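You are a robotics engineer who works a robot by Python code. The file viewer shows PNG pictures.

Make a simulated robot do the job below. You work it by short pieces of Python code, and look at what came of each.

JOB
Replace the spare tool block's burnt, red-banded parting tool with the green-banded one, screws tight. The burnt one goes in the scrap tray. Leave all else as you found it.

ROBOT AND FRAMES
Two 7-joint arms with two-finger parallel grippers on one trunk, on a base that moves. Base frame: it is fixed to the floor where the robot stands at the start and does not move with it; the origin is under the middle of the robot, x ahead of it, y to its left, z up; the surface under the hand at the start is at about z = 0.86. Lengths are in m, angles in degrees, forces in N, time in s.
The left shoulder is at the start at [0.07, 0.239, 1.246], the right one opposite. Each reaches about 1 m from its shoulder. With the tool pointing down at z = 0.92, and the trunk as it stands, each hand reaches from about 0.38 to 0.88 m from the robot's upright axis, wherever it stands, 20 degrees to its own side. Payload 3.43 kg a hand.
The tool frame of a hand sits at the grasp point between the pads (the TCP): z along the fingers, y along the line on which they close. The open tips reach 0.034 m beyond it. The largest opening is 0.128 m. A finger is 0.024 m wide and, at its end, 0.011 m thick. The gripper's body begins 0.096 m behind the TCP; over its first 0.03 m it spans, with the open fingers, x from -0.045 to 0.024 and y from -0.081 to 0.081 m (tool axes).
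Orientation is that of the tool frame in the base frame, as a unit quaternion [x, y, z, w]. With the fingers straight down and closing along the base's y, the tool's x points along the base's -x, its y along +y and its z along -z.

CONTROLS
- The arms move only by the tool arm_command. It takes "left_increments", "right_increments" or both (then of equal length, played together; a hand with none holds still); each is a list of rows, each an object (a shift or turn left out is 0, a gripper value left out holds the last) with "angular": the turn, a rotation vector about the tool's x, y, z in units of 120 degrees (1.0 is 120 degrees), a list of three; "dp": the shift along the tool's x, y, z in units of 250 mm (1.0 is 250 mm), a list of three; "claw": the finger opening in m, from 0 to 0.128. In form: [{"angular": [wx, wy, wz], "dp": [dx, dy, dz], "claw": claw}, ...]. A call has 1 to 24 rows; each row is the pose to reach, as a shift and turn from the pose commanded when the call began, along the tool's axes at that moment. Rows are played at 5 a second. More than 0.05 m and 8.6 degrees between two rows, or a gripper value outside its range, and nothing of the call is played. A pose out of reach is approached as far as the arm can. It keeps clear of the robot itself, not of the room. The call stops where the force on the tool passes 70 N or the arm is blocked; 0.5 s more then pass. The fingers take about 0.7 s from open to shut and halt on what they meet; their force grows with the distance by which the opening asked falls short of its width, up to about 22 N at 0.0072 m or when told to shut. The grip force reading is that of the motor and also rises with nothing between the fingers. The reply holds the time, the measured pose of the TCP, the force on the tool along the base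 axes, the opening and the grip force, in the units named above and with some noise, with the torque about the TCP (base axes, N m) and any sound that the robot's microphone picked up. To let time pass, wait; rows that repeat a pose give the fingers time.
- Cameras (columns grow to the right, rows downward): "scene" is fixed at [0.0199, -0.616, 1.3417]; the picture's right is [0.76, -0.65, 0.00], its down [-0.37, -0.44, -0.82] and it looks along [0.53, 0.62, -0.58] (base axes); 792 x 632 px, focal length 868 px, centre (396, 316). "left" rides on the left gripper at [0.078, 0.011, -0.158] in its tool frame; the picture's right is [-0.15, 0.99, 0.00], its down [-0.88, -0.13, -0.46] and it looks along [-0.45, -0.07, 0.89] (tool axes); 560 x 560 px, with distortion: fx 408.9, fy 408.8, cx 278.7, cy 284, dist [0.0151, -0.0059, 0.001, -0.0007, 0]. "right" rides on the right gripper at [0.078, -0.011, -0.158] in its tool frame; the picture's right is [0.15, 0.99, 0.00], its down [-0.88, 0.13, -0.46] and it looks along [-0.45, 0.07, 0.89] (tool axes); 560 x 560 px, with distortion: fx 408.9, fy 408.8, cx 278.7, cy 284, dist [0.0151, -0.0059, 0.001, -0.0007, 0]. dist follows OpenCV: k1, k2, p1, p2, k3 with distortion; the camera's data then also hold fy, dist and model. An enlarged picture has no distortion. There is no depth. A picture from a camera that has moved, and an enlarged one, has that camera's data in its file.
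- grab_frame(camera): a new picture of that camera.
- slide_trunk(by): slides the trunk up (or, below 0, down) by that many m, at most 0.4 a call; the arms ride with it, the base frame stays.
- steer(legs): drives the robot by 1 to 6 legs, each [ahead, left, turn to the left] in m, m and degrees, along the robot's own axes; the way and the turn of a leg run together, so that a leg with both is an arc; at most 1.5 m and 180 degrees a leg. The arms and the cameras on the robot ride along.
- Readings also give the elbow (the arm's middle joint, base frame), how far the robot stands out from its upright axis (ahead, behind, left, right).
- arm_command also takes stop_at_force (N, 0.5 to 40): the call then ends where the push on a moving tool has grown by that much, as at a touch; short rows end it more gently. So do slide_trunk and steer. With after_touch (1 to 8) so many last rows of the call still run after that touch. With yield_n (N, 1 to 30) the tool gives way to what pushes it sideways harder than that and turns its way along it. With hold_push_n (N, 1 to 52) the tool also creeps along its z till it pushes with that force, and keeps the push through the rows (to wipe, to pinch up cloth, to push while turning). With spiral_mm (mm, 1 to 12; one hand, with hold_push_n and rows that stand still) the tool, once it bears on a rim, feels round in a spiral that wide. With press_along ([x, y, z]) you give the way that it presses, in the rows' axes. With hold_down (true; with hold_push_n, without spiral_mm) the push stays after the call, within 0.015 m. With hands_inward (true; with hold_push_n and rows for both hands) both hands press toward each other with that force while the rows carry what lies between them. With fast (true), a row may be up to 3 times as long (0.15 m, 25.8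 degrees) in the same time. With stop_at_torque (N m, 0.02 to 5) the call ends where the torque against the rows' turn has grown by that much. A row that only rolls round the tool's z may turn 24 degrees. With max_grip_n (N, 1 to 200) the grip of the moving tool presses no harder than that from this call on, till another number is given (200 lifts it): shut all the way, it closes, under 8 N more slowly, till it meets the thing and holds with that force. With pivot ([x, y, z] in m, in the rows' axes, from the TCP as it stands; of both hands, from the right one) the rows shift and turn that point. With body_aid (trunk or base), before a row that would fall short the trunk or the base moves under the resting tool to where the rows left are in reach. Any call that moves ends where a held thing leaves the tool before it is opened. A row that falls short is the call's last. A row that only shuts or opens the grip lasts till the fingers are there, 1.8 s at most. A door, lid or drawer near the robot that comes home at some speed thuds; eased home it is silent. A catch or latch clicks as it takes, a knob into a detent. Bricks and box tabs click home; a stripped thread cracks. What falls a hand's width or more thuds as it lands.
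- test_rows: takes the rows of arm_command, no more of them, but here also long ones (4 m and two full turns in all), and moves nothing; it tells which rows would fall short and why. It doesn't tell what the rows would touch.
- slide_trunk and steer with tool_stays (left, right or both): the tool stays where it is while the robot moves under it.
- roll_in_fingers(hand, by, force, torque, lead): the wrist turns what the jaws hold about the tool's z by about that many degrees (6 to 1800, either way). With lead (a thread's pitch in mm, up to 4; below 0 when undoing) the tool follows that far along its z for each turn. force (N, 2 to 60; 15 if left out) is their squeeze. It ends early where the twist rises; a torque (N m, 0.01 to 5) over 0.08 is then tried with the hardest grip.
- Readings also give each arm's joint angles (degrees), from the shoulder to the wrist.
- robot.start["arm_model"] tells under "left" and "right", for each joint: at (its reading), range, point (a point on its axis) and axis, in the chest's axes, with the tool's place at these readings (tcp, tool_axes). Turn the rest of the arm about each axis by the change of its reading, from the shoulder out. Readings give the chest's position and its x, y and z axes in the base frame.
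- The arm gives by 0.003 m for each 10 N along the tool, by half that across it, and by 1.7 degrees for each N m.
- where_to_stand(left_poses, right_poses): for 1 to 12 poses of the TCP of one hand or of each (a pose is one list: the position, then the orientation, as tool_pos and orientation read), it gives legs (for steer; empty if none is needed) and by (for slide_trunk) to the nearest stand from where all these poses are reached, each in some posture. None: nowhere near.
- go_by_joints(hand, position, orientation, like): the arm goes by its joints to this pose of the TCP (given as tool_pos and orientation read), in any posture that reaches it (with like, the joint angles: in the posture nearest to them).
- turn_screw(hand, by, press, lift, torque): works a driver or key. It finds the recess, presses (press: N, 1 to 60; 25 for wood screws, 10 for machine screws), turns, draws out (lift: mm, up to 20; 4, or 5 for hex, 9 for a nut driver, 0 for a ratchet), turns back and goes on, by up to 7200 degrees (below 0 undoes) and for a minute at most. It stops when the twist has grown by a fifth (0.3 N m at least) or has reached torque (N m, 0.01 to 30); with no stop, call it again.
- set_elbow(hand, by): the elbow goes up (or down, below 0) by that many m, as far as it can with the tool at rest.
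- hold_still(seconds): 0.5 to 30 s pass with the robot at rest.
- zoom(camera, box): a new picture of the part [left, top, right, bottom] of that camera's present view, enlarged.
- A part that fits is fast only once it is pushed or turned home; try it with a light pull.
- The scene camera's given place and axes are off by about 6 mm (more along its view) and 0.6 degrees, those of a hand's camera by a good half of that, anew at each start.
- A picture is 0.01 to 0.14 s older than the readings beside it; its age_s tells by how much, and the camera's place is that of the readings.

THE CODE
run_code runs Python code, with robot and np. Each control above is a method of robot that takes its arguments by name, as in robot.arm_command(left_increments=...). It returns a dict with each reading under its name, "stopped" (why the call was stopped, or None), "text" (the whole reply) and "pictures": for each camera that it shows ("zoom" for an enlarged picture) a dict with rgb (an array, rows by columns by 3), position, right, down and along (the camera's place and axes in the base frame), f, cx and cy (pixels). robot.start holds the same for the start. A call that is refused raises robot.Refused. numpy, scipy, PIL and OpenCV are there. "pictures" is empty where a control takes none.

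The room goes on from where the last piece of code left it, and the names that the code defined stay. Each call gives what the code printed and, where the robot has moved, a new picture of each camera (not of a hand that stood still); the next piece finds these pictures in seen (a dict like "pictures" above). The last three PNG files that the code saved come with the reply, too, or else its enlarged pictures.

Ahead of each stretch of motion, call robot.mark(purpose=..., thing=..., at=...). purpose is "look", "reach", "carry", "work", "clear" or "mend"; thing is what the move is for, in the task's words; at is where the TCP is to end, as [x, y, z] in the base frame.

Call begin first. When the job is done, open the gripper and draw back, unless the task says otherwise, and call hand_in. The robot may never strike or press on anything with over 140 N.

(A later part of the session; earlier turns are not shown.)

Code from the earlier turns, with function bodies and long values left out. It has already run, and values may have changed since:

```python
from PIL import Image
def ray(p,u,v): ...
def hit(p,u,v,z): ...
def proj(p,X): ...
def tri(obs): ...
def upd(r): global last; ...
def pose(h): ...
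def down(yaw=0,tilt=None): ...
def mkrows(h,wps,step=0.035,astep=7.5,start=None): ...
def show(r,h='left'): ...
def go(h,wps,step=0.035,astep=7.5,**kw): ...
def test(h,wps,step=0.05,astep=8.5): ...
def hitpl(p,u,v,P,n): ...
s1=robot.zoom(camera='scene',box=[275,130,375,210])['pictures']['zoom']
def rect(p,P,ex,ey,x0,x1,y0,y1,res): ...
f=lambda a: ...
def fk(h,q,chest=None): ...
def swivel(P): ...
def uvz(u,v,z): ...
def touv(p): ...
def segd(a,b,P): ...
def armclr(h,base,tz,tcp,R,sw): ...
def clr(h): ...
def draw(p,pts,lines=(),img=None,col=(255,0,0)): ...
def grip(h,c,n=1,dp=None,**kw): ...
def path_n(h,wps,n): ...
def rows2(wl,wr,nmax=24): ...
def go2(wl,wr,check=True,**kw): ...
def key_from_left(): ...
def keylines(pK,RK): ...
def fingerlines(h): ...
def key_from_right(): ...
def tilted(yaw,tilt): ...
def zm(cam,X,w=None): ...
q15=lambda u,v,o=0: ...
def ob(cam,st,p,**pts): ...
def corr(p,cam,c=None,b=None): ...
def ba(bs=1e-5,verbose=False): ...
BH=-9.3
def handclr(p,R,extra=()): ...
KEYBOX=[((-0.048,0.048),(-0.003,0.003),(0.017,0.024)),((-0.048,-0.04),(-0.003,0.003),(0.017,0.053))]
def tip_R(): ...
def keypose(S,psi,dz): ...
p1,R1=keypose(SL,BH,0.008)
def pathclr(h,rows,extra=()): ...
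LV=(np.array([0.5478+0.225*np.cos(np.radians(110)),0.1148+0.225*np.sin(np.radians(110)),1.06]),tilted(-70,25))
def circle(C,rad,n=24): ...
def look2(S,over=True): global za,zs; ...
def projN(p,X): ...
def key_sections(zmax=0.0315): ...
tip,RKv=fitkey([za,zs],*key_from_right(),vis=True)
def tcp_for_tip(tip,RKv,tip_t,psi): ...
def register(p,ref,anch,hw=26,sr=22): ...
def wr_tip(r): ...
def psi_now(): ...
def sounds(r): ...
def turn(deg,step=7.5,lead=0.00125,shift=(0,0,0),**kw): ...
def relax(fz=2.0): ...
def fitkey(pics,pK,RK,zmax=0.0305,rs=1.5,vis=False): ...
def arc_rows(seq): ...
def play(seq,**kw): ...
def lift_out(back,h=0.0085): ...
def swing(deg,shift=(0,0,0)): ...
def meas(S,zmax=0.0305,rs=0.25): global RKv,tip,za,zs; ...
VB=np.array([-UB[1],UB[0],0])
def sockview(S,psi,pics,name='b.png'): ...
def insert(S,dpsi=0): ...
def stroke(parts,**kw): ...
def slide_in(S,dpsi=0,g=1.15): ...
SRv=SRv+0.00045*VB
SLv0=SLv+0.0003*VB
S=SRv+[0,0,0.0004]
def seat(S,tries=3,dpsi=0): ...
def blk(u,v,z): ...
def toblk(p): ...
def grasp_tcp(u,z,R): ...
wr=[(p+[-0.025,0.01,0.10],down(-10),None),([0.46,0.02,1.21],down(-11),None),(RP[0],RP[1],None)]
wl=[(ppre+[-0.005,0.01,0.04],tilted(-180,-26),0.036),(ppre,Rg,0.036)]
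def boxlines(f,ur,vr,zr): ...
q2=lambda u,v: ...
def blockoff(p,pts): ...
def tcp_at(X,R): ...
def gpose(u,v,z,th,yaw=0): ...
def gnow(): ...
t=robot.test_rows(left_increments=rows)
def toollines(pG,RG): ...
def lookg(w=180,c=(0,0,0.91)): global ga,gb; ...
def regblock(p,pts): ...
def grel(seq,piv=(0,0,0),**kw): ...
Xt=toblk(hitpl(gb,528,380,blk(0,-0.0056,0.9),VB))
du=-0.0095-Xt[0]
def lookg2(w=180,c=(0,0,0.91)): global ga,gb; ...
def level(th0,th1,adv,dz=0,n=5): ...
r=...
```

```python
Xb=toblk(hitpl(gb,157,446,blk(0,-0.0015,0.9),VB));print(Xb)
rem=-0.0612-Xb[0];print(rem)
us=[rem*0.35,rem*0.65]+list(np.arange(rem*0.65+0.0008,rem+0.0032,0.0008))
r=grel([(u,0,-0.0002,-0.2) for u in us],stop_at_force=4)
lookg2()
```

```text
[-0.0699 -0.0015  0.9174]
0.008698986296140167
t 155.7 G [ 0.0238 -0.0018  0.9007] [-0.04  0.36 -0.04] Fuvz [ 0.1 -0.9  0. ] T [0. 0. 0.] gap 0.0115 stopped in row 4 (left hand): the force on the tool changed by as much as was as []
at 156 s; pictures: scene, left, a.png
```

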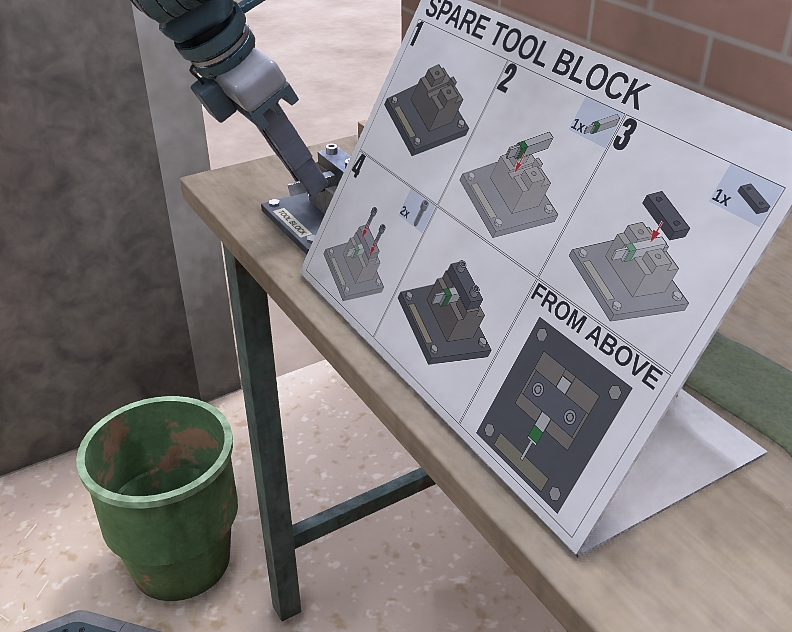

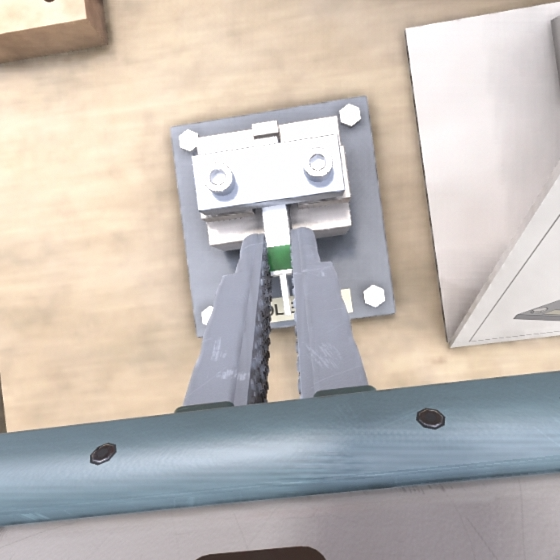

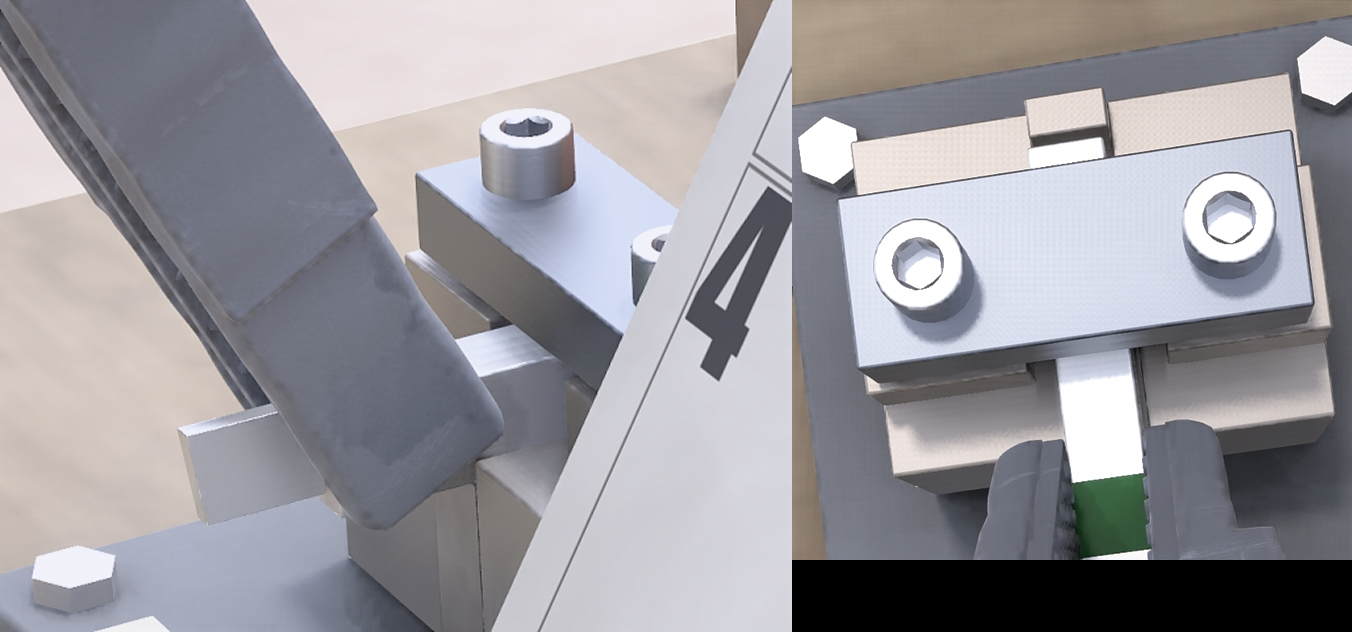

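```python
Xb=toblk(hitpl(gb,188,437,blk(0,-0.0015,0.9),VB));print(Xb)
rem=-0.0612-Xb[0];print(rem)
r=grel([(u,0,-0.0002,0) for u in np.arange(0.0007,rem+0.003,0.0007)],stop_at_force=6.5)
lookg2()
```

```text
[-0.0653 -0.0015  0.9175]
0.004057228895708205
t 158.6 G [ 0.0272 -0.0011  0.9005] [ 0.05  0.59 -0.01] Fuvz [-2.  -1.4 -0.9] T [-0.03  0.04 -0.05] gap 0.0115 stopped in row 10 (left hand): the force on the tool changed by as much as was a []
at 159 s; pictures: scene, left, a.png
```

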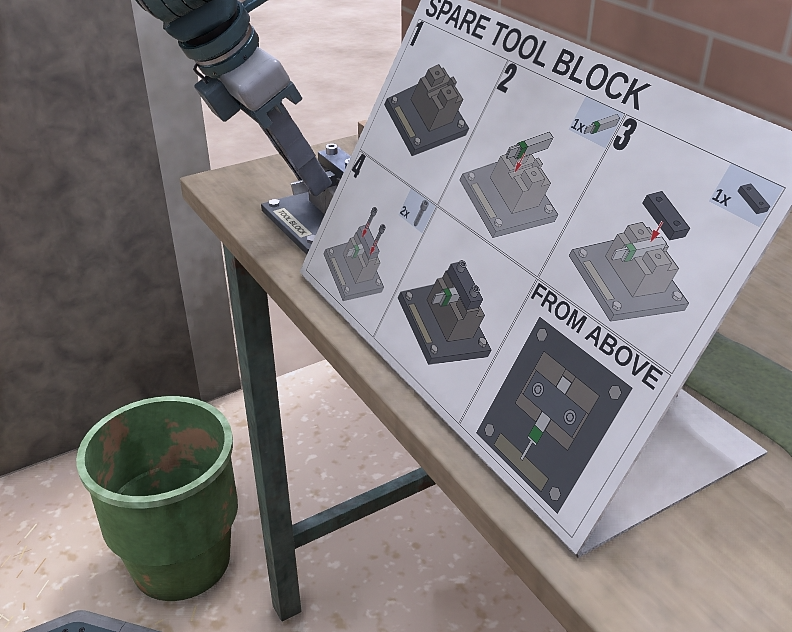

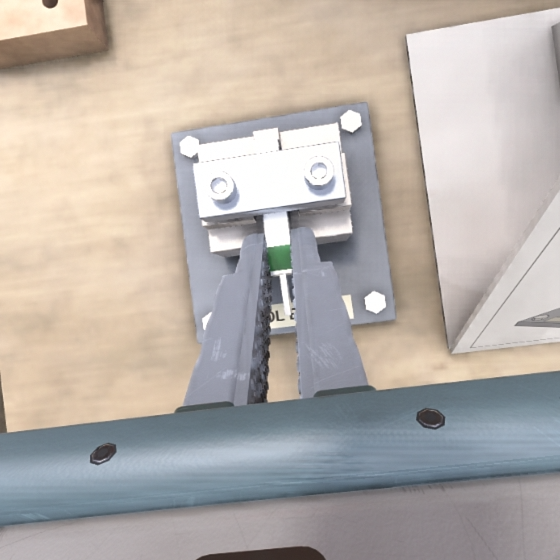

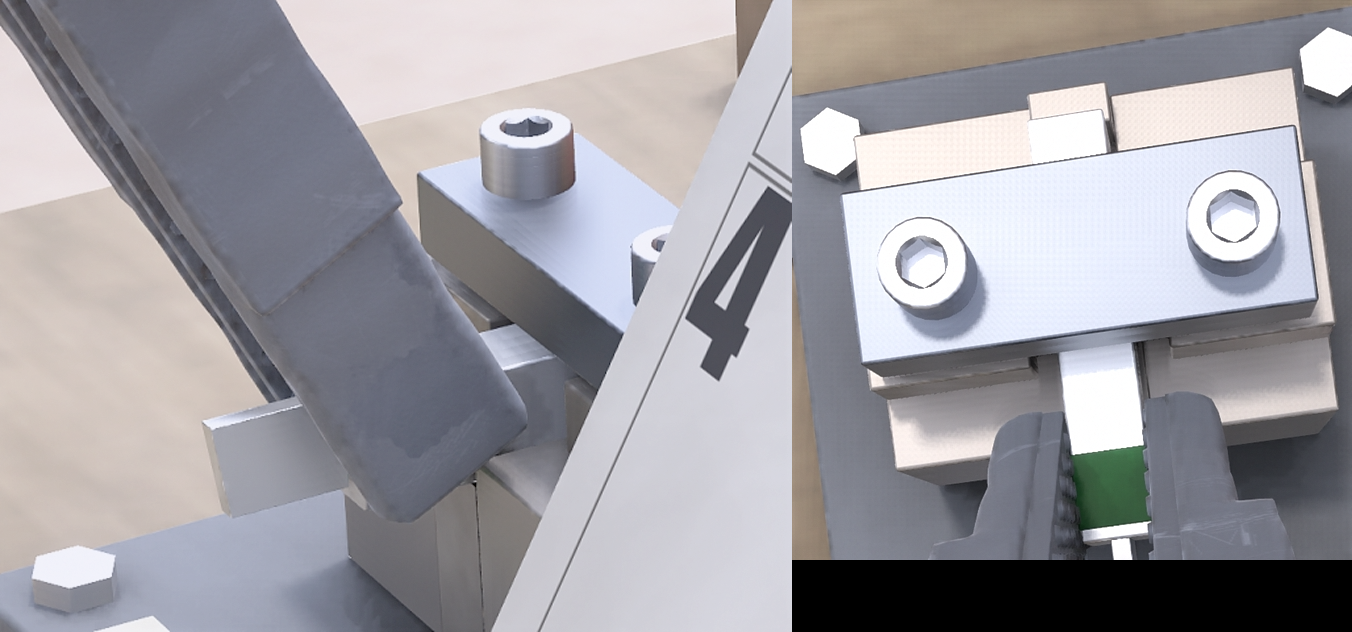

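```python
p,R=pose('left')
robot.mark(purpose='clear',thing='green-banded parting tool',at=LV[0].tolist())
rows=[{'claw':0.03},{'claw':0.03},{'claw':0.03}]+mkrows('left',[(p+R.apply([0,0,-0.02])+[0,0,0.008],R,0.035,0.011),(p+[-0.012,0.02,0.075],tilted(-178,-20),0.05),([0.455,0.24,1.05],tilted(-125,0),0.128)],astep=8.3)
t=robot.test_rows(left_increments=rows);print(len(rows),t['text'],pathclr('left',rows).min())
assert 'every row' in t['text']
r=upd(robot.arm_command(left_increments=rows));show(r,'left');print(sounds(r))
S=SRv+[0,0,0.00083]
p1,R1=keypose(S+[-0.0003,-0.001,0],BH+178,0.004)
wr=[([0.47,0.02,1.215],down(-11),None),(p1+[-0.025,0.012,0.10],R1,None),(p1+[-0.003,0.002,0.02],R1,None),(p1,R1,None)]
wl=[(LV[0],LV[1],0.128)]
print(pathclr('right',rows2(wl,wr)['right_increments'],KEYBOX))
gb=corr(robot.zoom(camera='scene',box=[275,130,375,210])['pictures']['zoom'],'scene')
Image.fromarray(np.hstack([s1['rgb'],gb['rgb']])).save('a.png')
```

```text
Traceback (most recent call last):
  File "code70", line 4, in <module>
    t=robot.test_rows(left_increments=rows);print(len(rows),t['text'],pathclr('left',rows).min())
                                                                      ~~~~~~~^^^^^^^^^^^^^
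  File "code29", line 21, in pathclr
    return np.array([handclr(p0+R0.apply(np.array(r['dp'])*0.25),R0*Rot.from_rotvec(np.array(r['angular'])*120,degrees=True),extra).min() for r in rows])
                                                  ~^^^^^^
KeyError: 'dp'
at 159 s; pictures: scene
```

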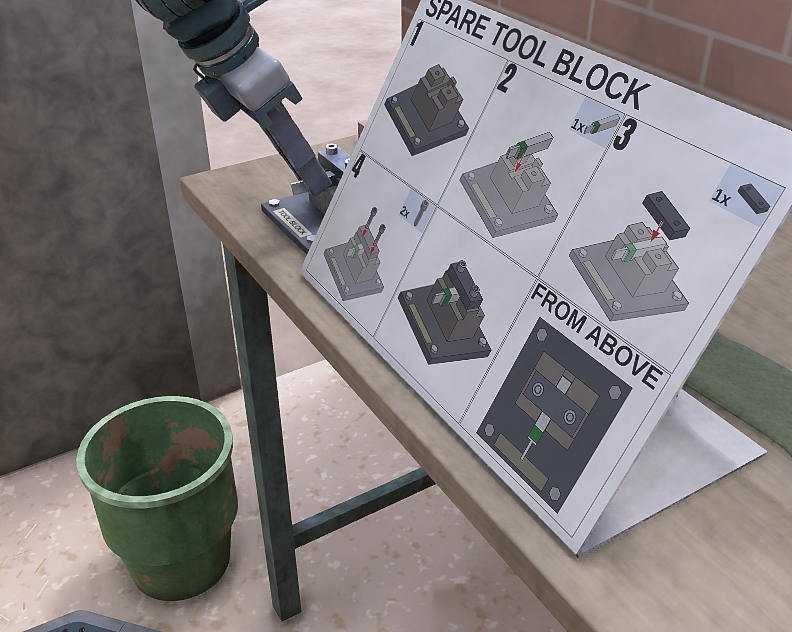

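```python
print(len(rows),t['text'],pathclr('left',rows[3:]).min())
assert 'every row' in t['text']
r=upd(robot.arm_command(left_increments=rows));show(r,'left');print(sounds(r))
S=SRv+[0,0,0.00083]
p1,R1=keypose(S+[-0.0003,-0.001,0],BH+178,0.004)
wr=[([0.47,0.02,1.215],down(-11),None),(p1+[-0.025,0.012,0.10],R1,None),(p1+[-0.003,0.002,0.02],R1,None),(p1,R1,None)]
wl=[(LV[0],LV[1],0.128)]
print(pathclr('right',rows2(wl,wr)['right_increments'],KEYBOX))
gb=corr(robot.zoom(camera='scene',box=[275,130,375,210])['pictures']['zoom'],'scene')
Image.fromarray(np.hstack([s1['rgb'],gb['rgb']])).save('a.png')
ga=corr(zm('left',blk(-0.01,0,0.915),w=160),'left');Image.fromarray(ga['rgb']).save('b.png')
```

```text
15 every row is in reach 0.0590716294926202
t 162.9 stop None | left [0.4556 0.2403 1.0477] rpy [   0.46   -0.11 -125.23] F [-0.1, -0.4, -0.1] T [-0.02, 0.02, -0.02] gap 0.1282 gf 0.0 J [75.7, 60.8, -93.7, 141.4, 72.4, -85.2, -31.3]
[]
[0.0504 0.0473 0.0492 0.0557 0.0654 0.0667 0.0587 0.0573 0.0631 0.0708 0.0558 0.0399 0.0188]
at 163 s; pictures: scene, left, a.png, b.png
```

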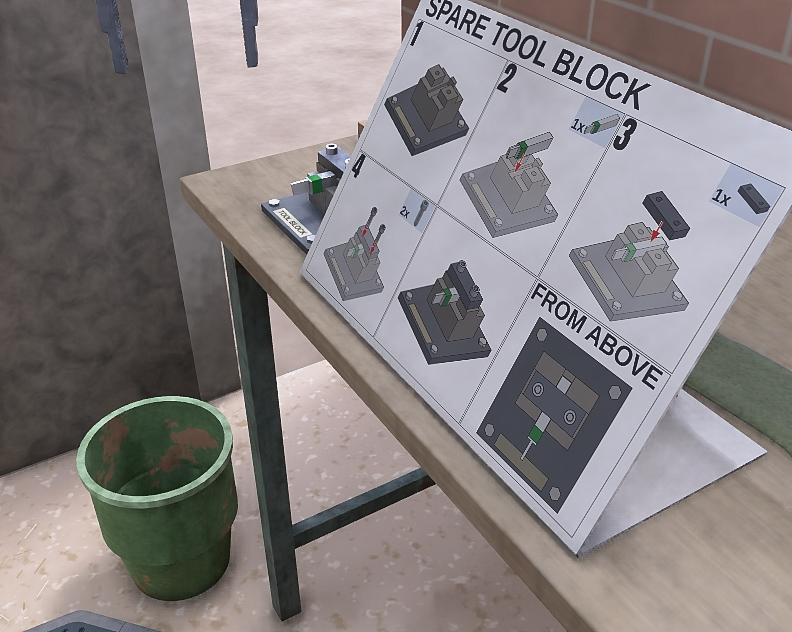

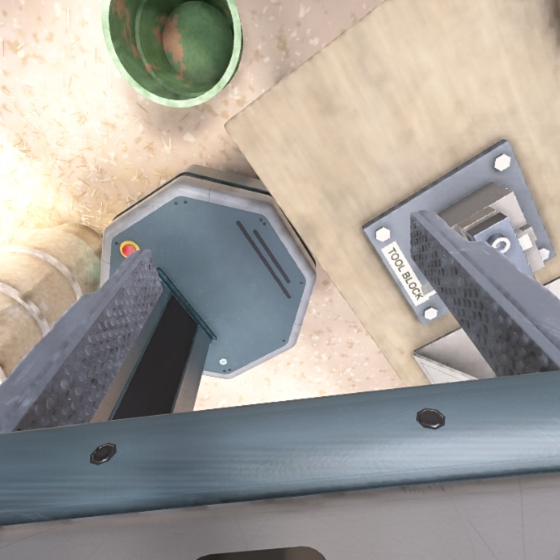

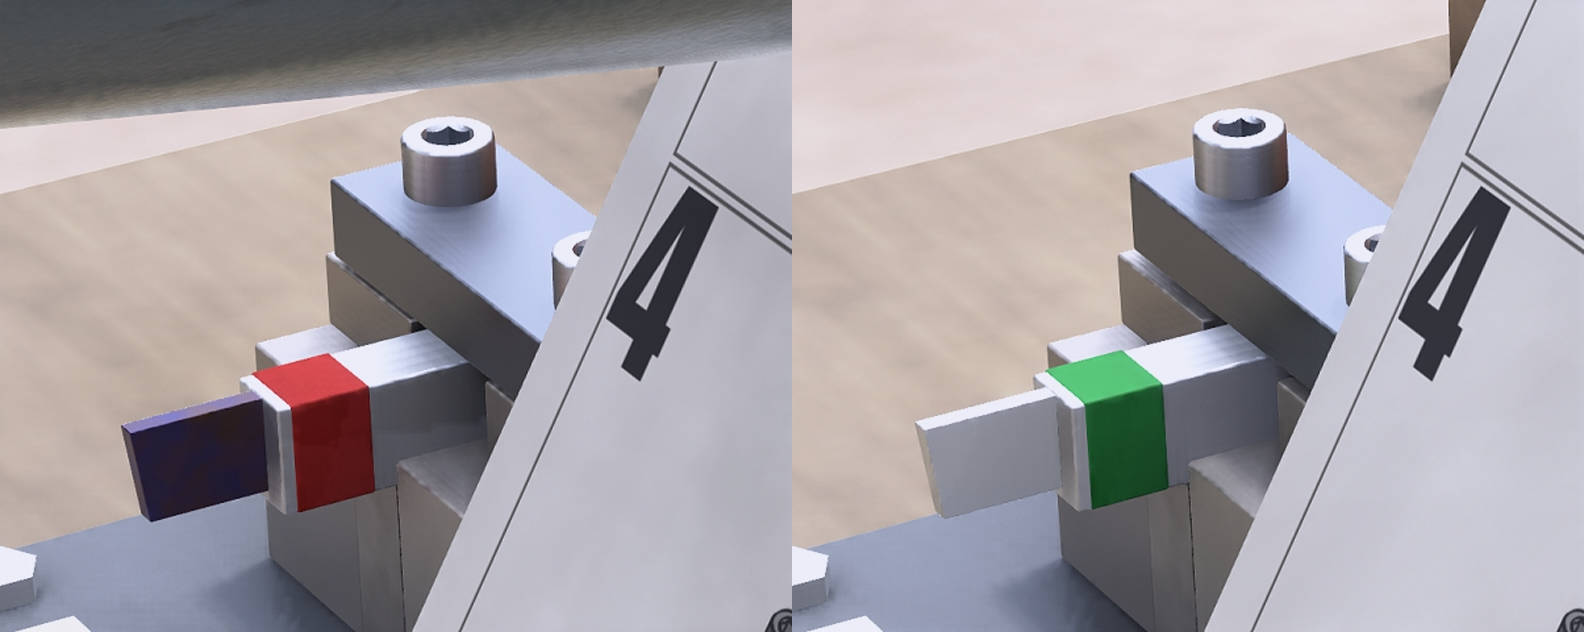

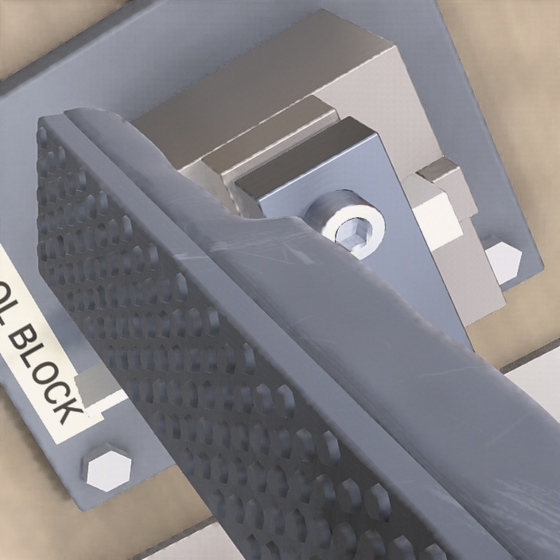

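```python
robot.mark(purpose='carry',thing='hex key to the right screw',at=p1.tolist())
r=go2(wl,wr)
meas(S);sockview(S,-2,[za,zs])
```

```text
t 166.7 stop None | left [0.4697 0.3267 1.0599] rpy [  0.06 -25.05 -70.  ] F [-0.3, -0.4, -0.2] T [0.0, 0.0, 0.04] gap 0.1282 gf 0.0 J [66.5, 90.6, -89.0, 138.9, 76.4, -50.4, -8.8]
left arm axis to board: upper 0.580 fore 0.468 wrist 0.323 swivel 14
t 166.7 stop None | right [0.4968 0.0807 0.9937] rpy [  2.5    1.51 -11.22] F [-0.9, 0.4, 0.1] T [-0.04, -0.02, 0.01] gap 0.0047 gf 21.7 J [84.3, 0.4, -107.4, 99.5, -98.0, 71.2, -80.2]
right arm axis to board: upper 0.214 fore 0.145 wrist 0.069 swivel 9
reg [-5.4  2.3] 4 [0.7 0.2]
fit: shift mm [-0.0477  1.7505  0.5466] rot(K axes) deg [ 0.6776 -0.2365  0.7246] rms 0.75 n [30, 30]
tip-screw [-0.4794  2.5076  4.2068] axis [-0.0013 -0.0083 -1.    ] psi 177.33
at 167 s; pictures: scene, right, left, a.png, b.png
```

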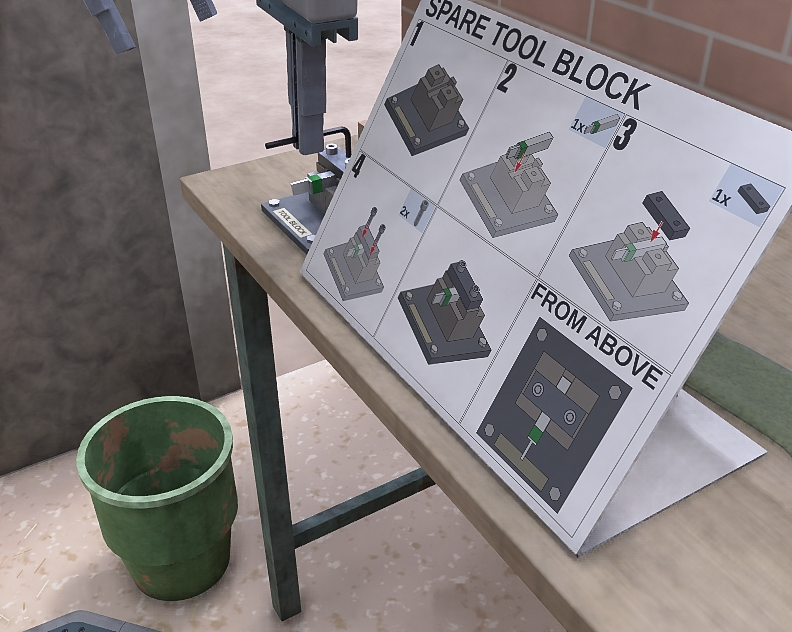

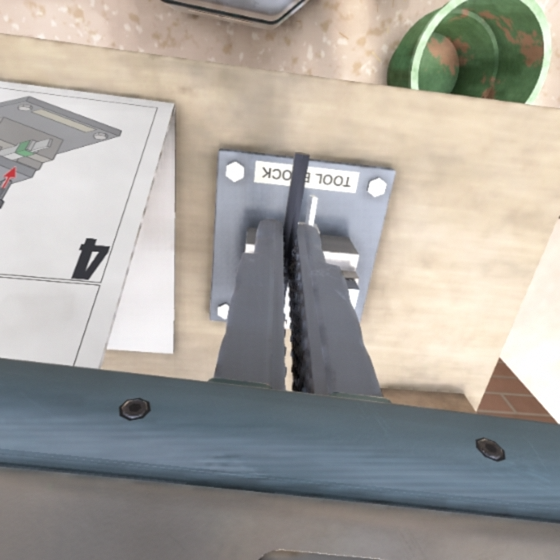

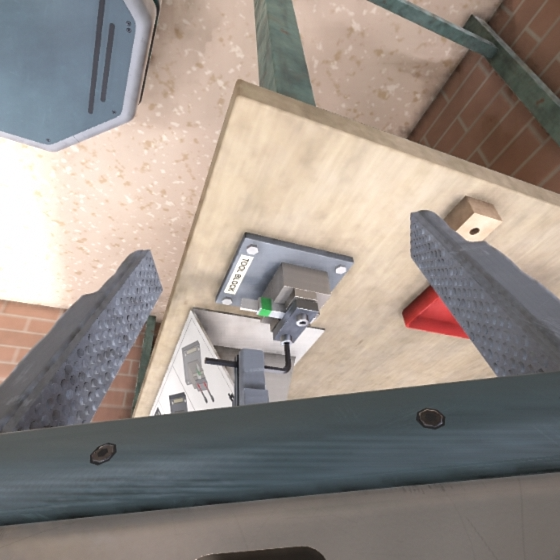

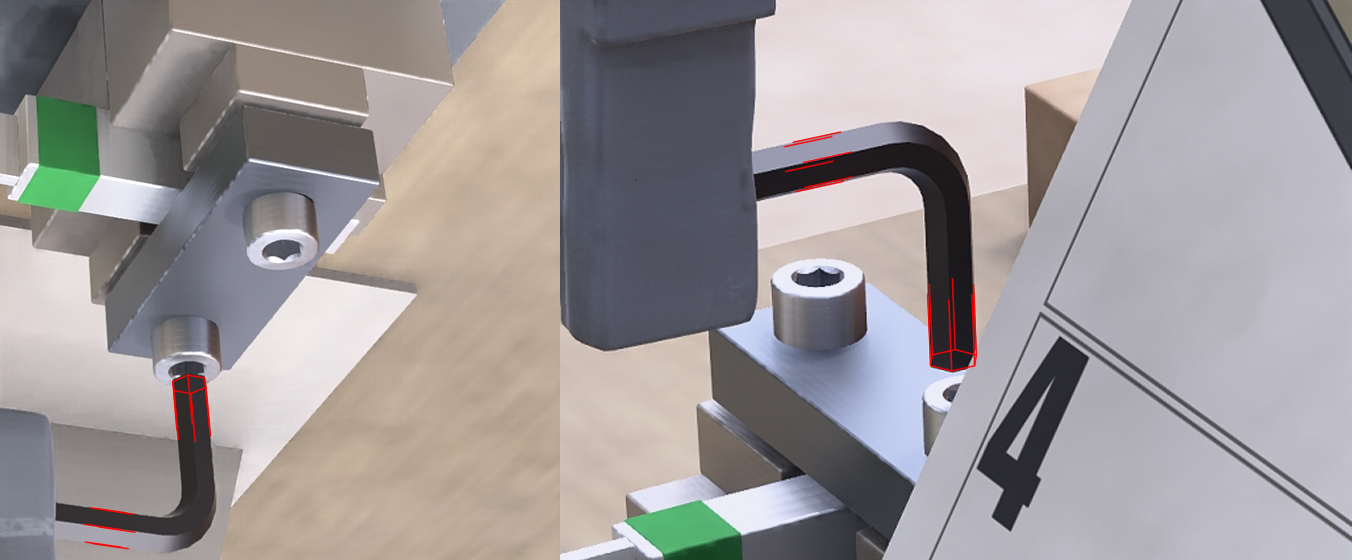

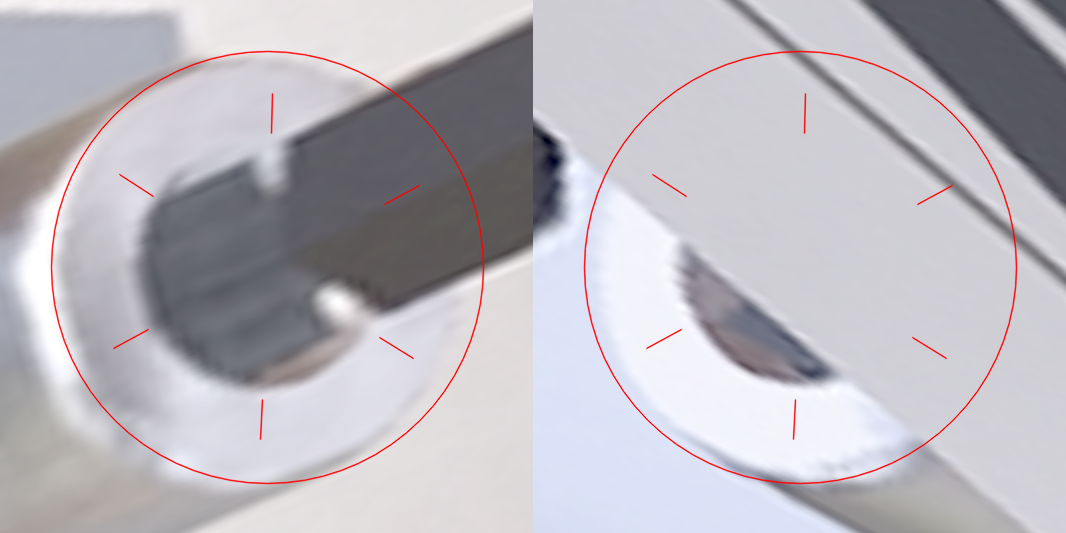

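```python
def seat(S,tries=3,dpsi=0):
    off=np.linalg.norm((tip-S)[:2])
    if off>0.006: return False
    if off>0.0013 or (tip-S)[2]>0.003:
        d=S+[0,0,0.0012]-tip;play([(dpsi,d*[0.7,0.7,0.4]),(dpsi,d)]);dpsi=0;meas(S)
    for i in range(tries):
        if np.linalg.norm((tip-S)[:2])>0.003: return False
        if slide_in(S,dpsi=dpsi if i==0 else 0,g=1.1): return True
    return False
robot.mark(purpose='work',thing='right screw',at=keypose(SRv,BH+58,-0.004)[0].tolist())
if seat(S):
    ok=stroke([-58,57+58-psi_now()]);print(ok)
    meas(S,zmax=0.022)
```

```text
t 167.6 psi 178.1 piv [0.5409 0.072  0.9387] Fw [0.4, -0.5, 0.3] Ttip [-0.02  0.04 -0.05] gap 0.0047  []
reg [-5.2  2.2] 4 [1.5 0.3]
fit: shift mm [0.0489 0.053  0.7611] rot(K axes) deg [ 0.8201 -0.1985  0.731 ] rms 1.23 n [30, 26]
tip-screw [ 0.2097 -0.5038  0.6161] axis [-0.0007 -0.0128 -0.9999] psi 177.32
t 169.8 psi 178.1 piv [0.5388 0.0699 0.9347] Fw [-0.2, 1.1, 1.2] Ttip [0.   0.03 0.01] gap 0.0047  []
reg [-4.4  2.2] 4 [1.2 0.3]
fit: shift mm [2.2304 2.0115 0.0265] rot(K axes) deg [ 1.1567 -0.1834  0.5146] rms 1.43 n [30, 27]
tip-screw [ 0.2033 -0.5556 -4.1362] axis [ 0.0001 -0.0167 -0.9999] psi 177.53
t 171.7 psi 120.4 piv [0.5404 0.0702 0.9331] Fw [0.4, 2.5, 1.0] Ftool [ 2.2  1.3 -0.9] Ttip [ 0.05 -0.06 -0.  ] gap 0.0047 22.0 None []
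t 173.9 psi 57.1 piv [0.5411 0.0717 0.9325] Fw [2.0, 1.3, 1.4] Ftool [ 2.3  0.7 -1.3] Ttip [ 0.09 -0.02  0.  ] gap 0.0047 22.3 None []
True
reg [-5.1  2.1] 4 [0.4 0.2]
fit: shift mm [-0.1956  0.6886  0.9885] rot(K axes) deg [-0.3981  0.0651 -0.6949] rms 1.41 n [30, 27]
tip-screw [ 0.0076 -0.1631 -5.4031] axis [ 0.0032 -0.0099 -0.9999] psi 57.78
at 174 s; pictures: scene, right, a.png
```

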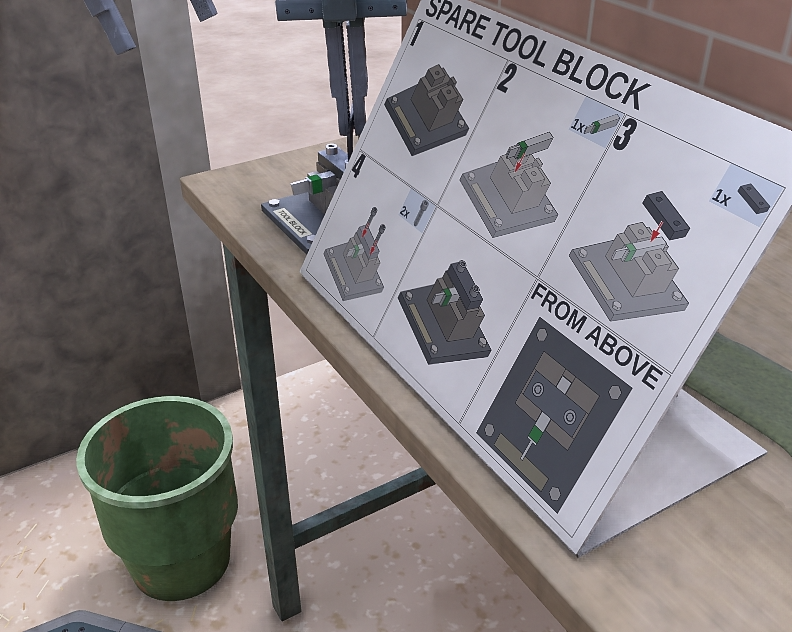

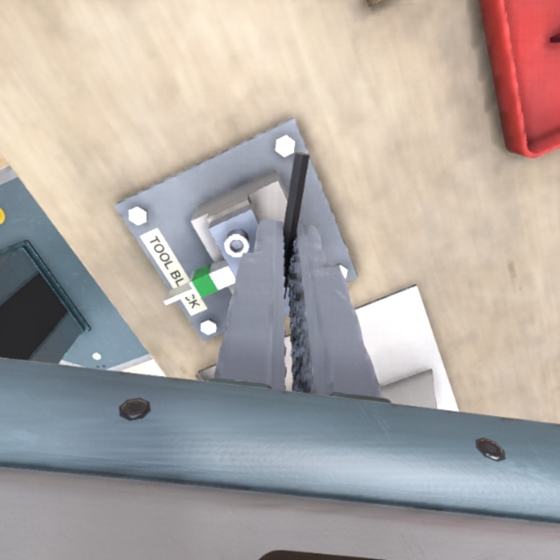

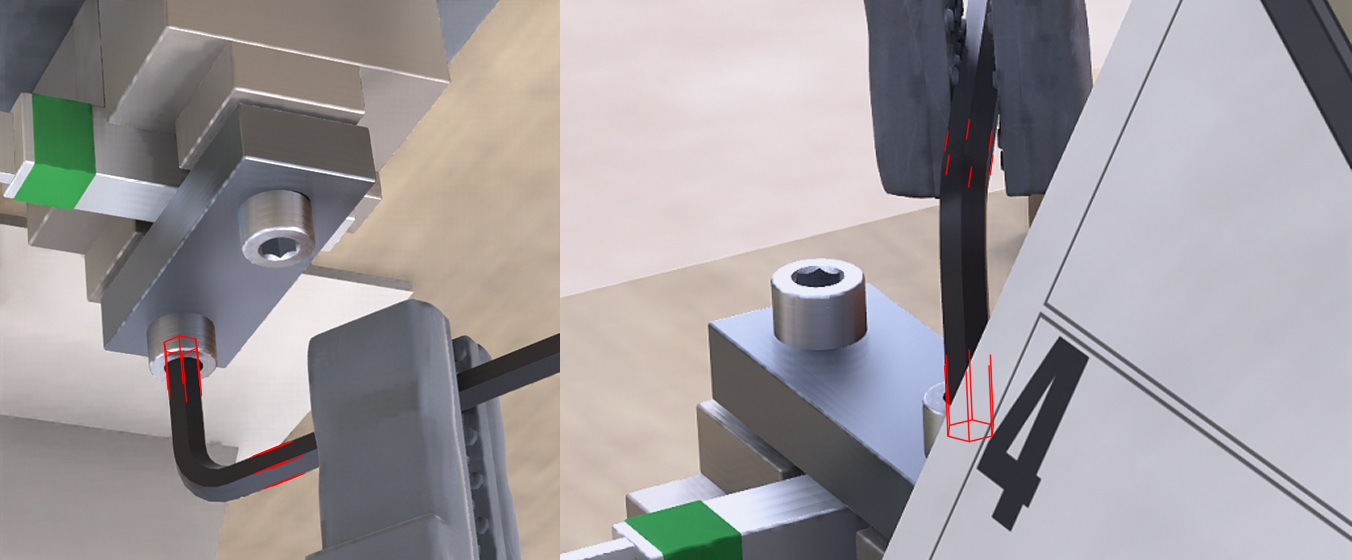

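```python
S=SRv+[0,0,0.00042]
r=lift_out(2,h=0.0078);meas(S)
d=S+[0,0,0.002]-tip
r=swing(180-psi_now(),d);meas(S)
if seat(S):
    ok=stroke([-50,-50]);print(ok)
    while ok and psi_now()>59.5:
        r=turn(max(-8,57.5-psi_now()),step=4,shift=relax());ok=abs(wr_tip(r)[2])<0.3
    meas(S,zmax=0.022)
```

```text
t 175.2 psi 59.0 piv [0.5413 0.0705 0.9397] Fw [-0.3, -0.1, 0.3] Ttip [-0.01  0.03  0.  ] gap 0.0047  []
reg [-2.2  0. ] 4 [0.6 0.4]
fit: shift mm [-0.6529  0.9193  0.9922] rot(K axes) deg [-0.5972  0.2324 -0.4311] rms 1.3 n [30, 27]
tip-screw [-0.2591 -1.1674  2.2829] axis [ 0.0051 -0.0096 -0.9999] psi 59.42
t 178.8 psi 180.1 piv [0.5416 0.0719 0.9413] Fw [0.0, -0.3, 0.3] Ttip [ 0.   -0.01 -0.  ] gap 0.0047  []
reg [-2.7  0.2] 4 [0.8 0.4]
fit: shift mm [ 0.421   1.8418 -0.4315] rot(K axes) deg [ 0.1507 -0.0755  1.3382] rms 1.39 n [30, 28]
tip-screw [1.2638 1.2237 2.4137] axis [ 0.0121 -0.0056 -0.9999] psi 178.77
t 179.4 psi 180.1 piv [0.5406 0.0706 0.94  ] Fw [-0.6, -0.1, -0.5] Ttip [ 0.02 -0.07 -0.03] gap 0.0047  []
reg [-3.1  0.7] 4 [0.4 0.4]
fit: shift mm [0.195  2.1332 0.1687] rot(K axes) deg [ 0.4954 -0.1813  1.9876] rms 1.41 n [30, 27]
tip-screw [0.0378 0.2151 1.7139] axis [ 0.0128 -0.0118 -0.9998] psi 178.13
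t 181.5 psi 179.9 piv [0.5395 0.0704 0.9327] Fw [-0.2, -1.2, 1.5] Ttip [ 0.   -0.04  0.  ] gap 0.0047  []
reg [-3.4  0.9] 4 [0.6 0.4]
fit: shift mm [1.1588 1.3895 1.1195] rot(K axes) deg [ 0.668  -0.1281  0.9924] rms 1.52 n [30, 27]
tip-screw [-0.1276 -0.7225 -4.6493] axis [ 0.0133 -0.0148 -0.9998] psi 178.88
t 183.7 psi 130.3 piv [0.5397 0.0712 0.9335] Fw [-0.3, 1.6, 3.0] Ftool [ 1.6  0.7 -3. ] Ttip [-0.01  0.05 -0.03] gap 0.0047 22.4 None []
t 185.6 psi 80.0 piv [0.5402 0.0723 0.9325] Fw [3.3, 1.8, 2.9] Ftool [ 2.8  2.6 -2.8] Ttip [ 0.06 -0.01  0.04] gap 0.0047 22.5 None []
True
t 186.6 psi 72.1 piv [0.5405 0.0722 0.9326] Fw [2.6, 1.9, 2.9] Ftool [ 2.9  1.6 -2.8] Ttip [0.   0.01 0.02] gap 0.0047 21.8 None []
t 187.4 psi 64.2 piv [0.5403 0.0718 0.933 ] Fw [1.4, 2.3, 2.6] Ftool [ 2.7 -0.1 -2.6] Ttip [-0.   -0.01 -0.01] gap 0.0047 21.9 None []
t 188.3 psi 57.5 piv [0.5404 0.0703 0.9316] Fw [2.2, 1.4, 2.2] Ftool [ 2.5  0.8 -2.2] Ttip [ 0.05 -0.03 -0.02] gap 0.0047 21.7 None []
reg [-3.   0.3] 4 [0.4 0.2]
fit: shift mm [0.4561 1.8666 1.3496] rot(K axes) deg [-1.4039  0.3783 -0.8444] rms 1.49 n [30, 26]
tip-screw [-0.0231 -0.4016 -5.5343] axis [ 0.0084 -0.0161 -0.9998] psi 58.3
at 188 s; pictures: scene, a.png
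```

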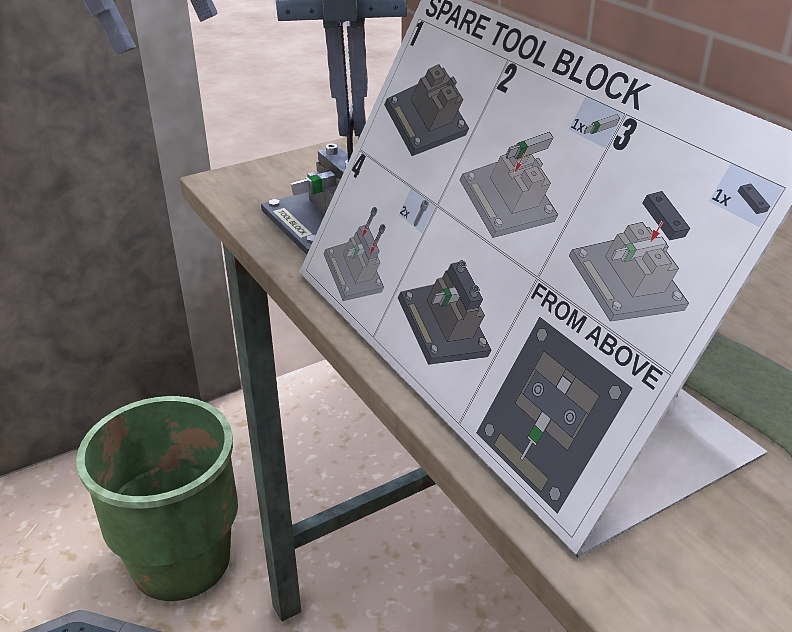

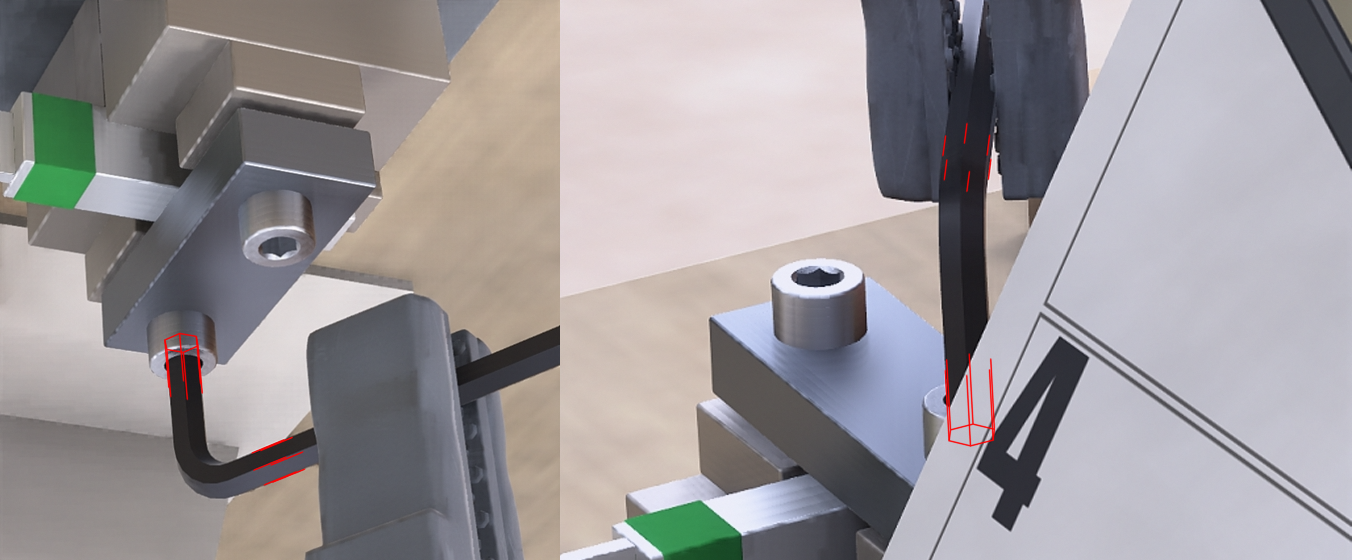

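```python
S=SLv0+[0,0,0.00125]
robot.mark(purpose='carry',thing='hex key to the left screw',at=keypose(S,BH+180,0.003)[0].tolist())
r=lift_out(2,h=0.010);meas(SRv)
d=S+[0,0,0.0024]-tip-[0.0008,0.0010,0]
r=swing(180-psi_now(),d);meas(S)
robot.mark(purpose='work',thing='left screw',at=keypose(S,BH-3,-0.005)[0].tolist())
if seat(S):
    ok=stroke([-58,-58]);
    if ok: ok=stroke([-2.5-psi_now()])
    print(ok);meas(S,zmax=0.022)
```

```text
t 189.7 psi 59.4 piv [0.5402 0.0715 0.9423] Fw [-0.4, -0.2, -0.3] Ttip [-0.    0.03 -0.01] gap 0.0047  []
reg [-3.   0.6] 4 [0.3 0.4]
fit: shift mm [0.6466 0.5305 0.0537] rot(K axes) deg [-1.4019  0.4681 -0.4543] rms 1.34 n [30, 28]
tip-screw [-0.108  -0.5828  4.3333] axis [ 0.0114 -0.0144 -0.9998] psi 59.8
t 193.2 psi 179.7 piv [0.547  0.1144 0.941 ] Fw [0.3, 0.0, -0.5] Ttip [ 0.   -0.02  0.01] gap 0.0047  []
reg [-2.4  0.7] 4 [0.3 0.4]
fit: shift mm [0.9235 1.9757 1.2267] rot(K axes) deg [-0.1332 -0.1372  0.5265] rms 0.67 n [30, 30]
tip-screw [0.0867 0.6065 2.9485] axis [ 0.0151 -0.0091 -0.9998] psi 179.13
t 195.2 psi 179.4 piv [0.5469 0.1134 0.9334] Fw [-1.2, 0.0, 2.1] Ttip [0.04 0.01 0.02] gap 0.0047  []
reg [-2.6  0.9] 4 [0.5 0.4]
fit: shift mm [0.884  1.908  1.3595] rot(K axes) deg [ 0.1571 -0.0895  0.3605] rms 0.58 n [30, 30]
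tip-screw [-0.0918 -0.4508 -4.5247] axis [ 0.0151 -0.0162 -0.9998] psi 179.06
t 197.2 psi 122.1 piv [0.5473 0.1142 0.9331] Fw [-0.5, 3.4, 3.6] Ftool [ 3.3  1.  -3.6] Ttip [-0.01  0.03 -0.01] gap 0.0047 21.8 None []
t 199.2 psi 63.8 piv [0.5471 0.1153 0.9333] Fw [0.8, 3.8, 1.3] Ftool [ 3.6 -1.5 -1.3] Ttip [-0.04  0.02 -0.1 ] gap 0.0047 22.1 None []
t 201.4 psi -2.5 piv [0.5479 0.1143 0.9328] Fw [3.9, -0.9, 3.2] Ftool [ 4.1  0.2 -3.1] Ttip [ 0.01 -0.02 -0.02] gap 0.0047 21.6 None []
True
reg [-2.6  0.6] 4 [0.3 0.5]
fit: shift mm [0.0938 1.4543 1.2097] rot(K axes) deg [-0.8522  0.1566 -0.9375] rms 0.74 n [30, 30]
tip-screw [-0.072   0.0087 -5.2805] axis [-0.006  -0.0082 -0.9999] psi -1.6
at 201 s; pictures: scene, right, a.png
```

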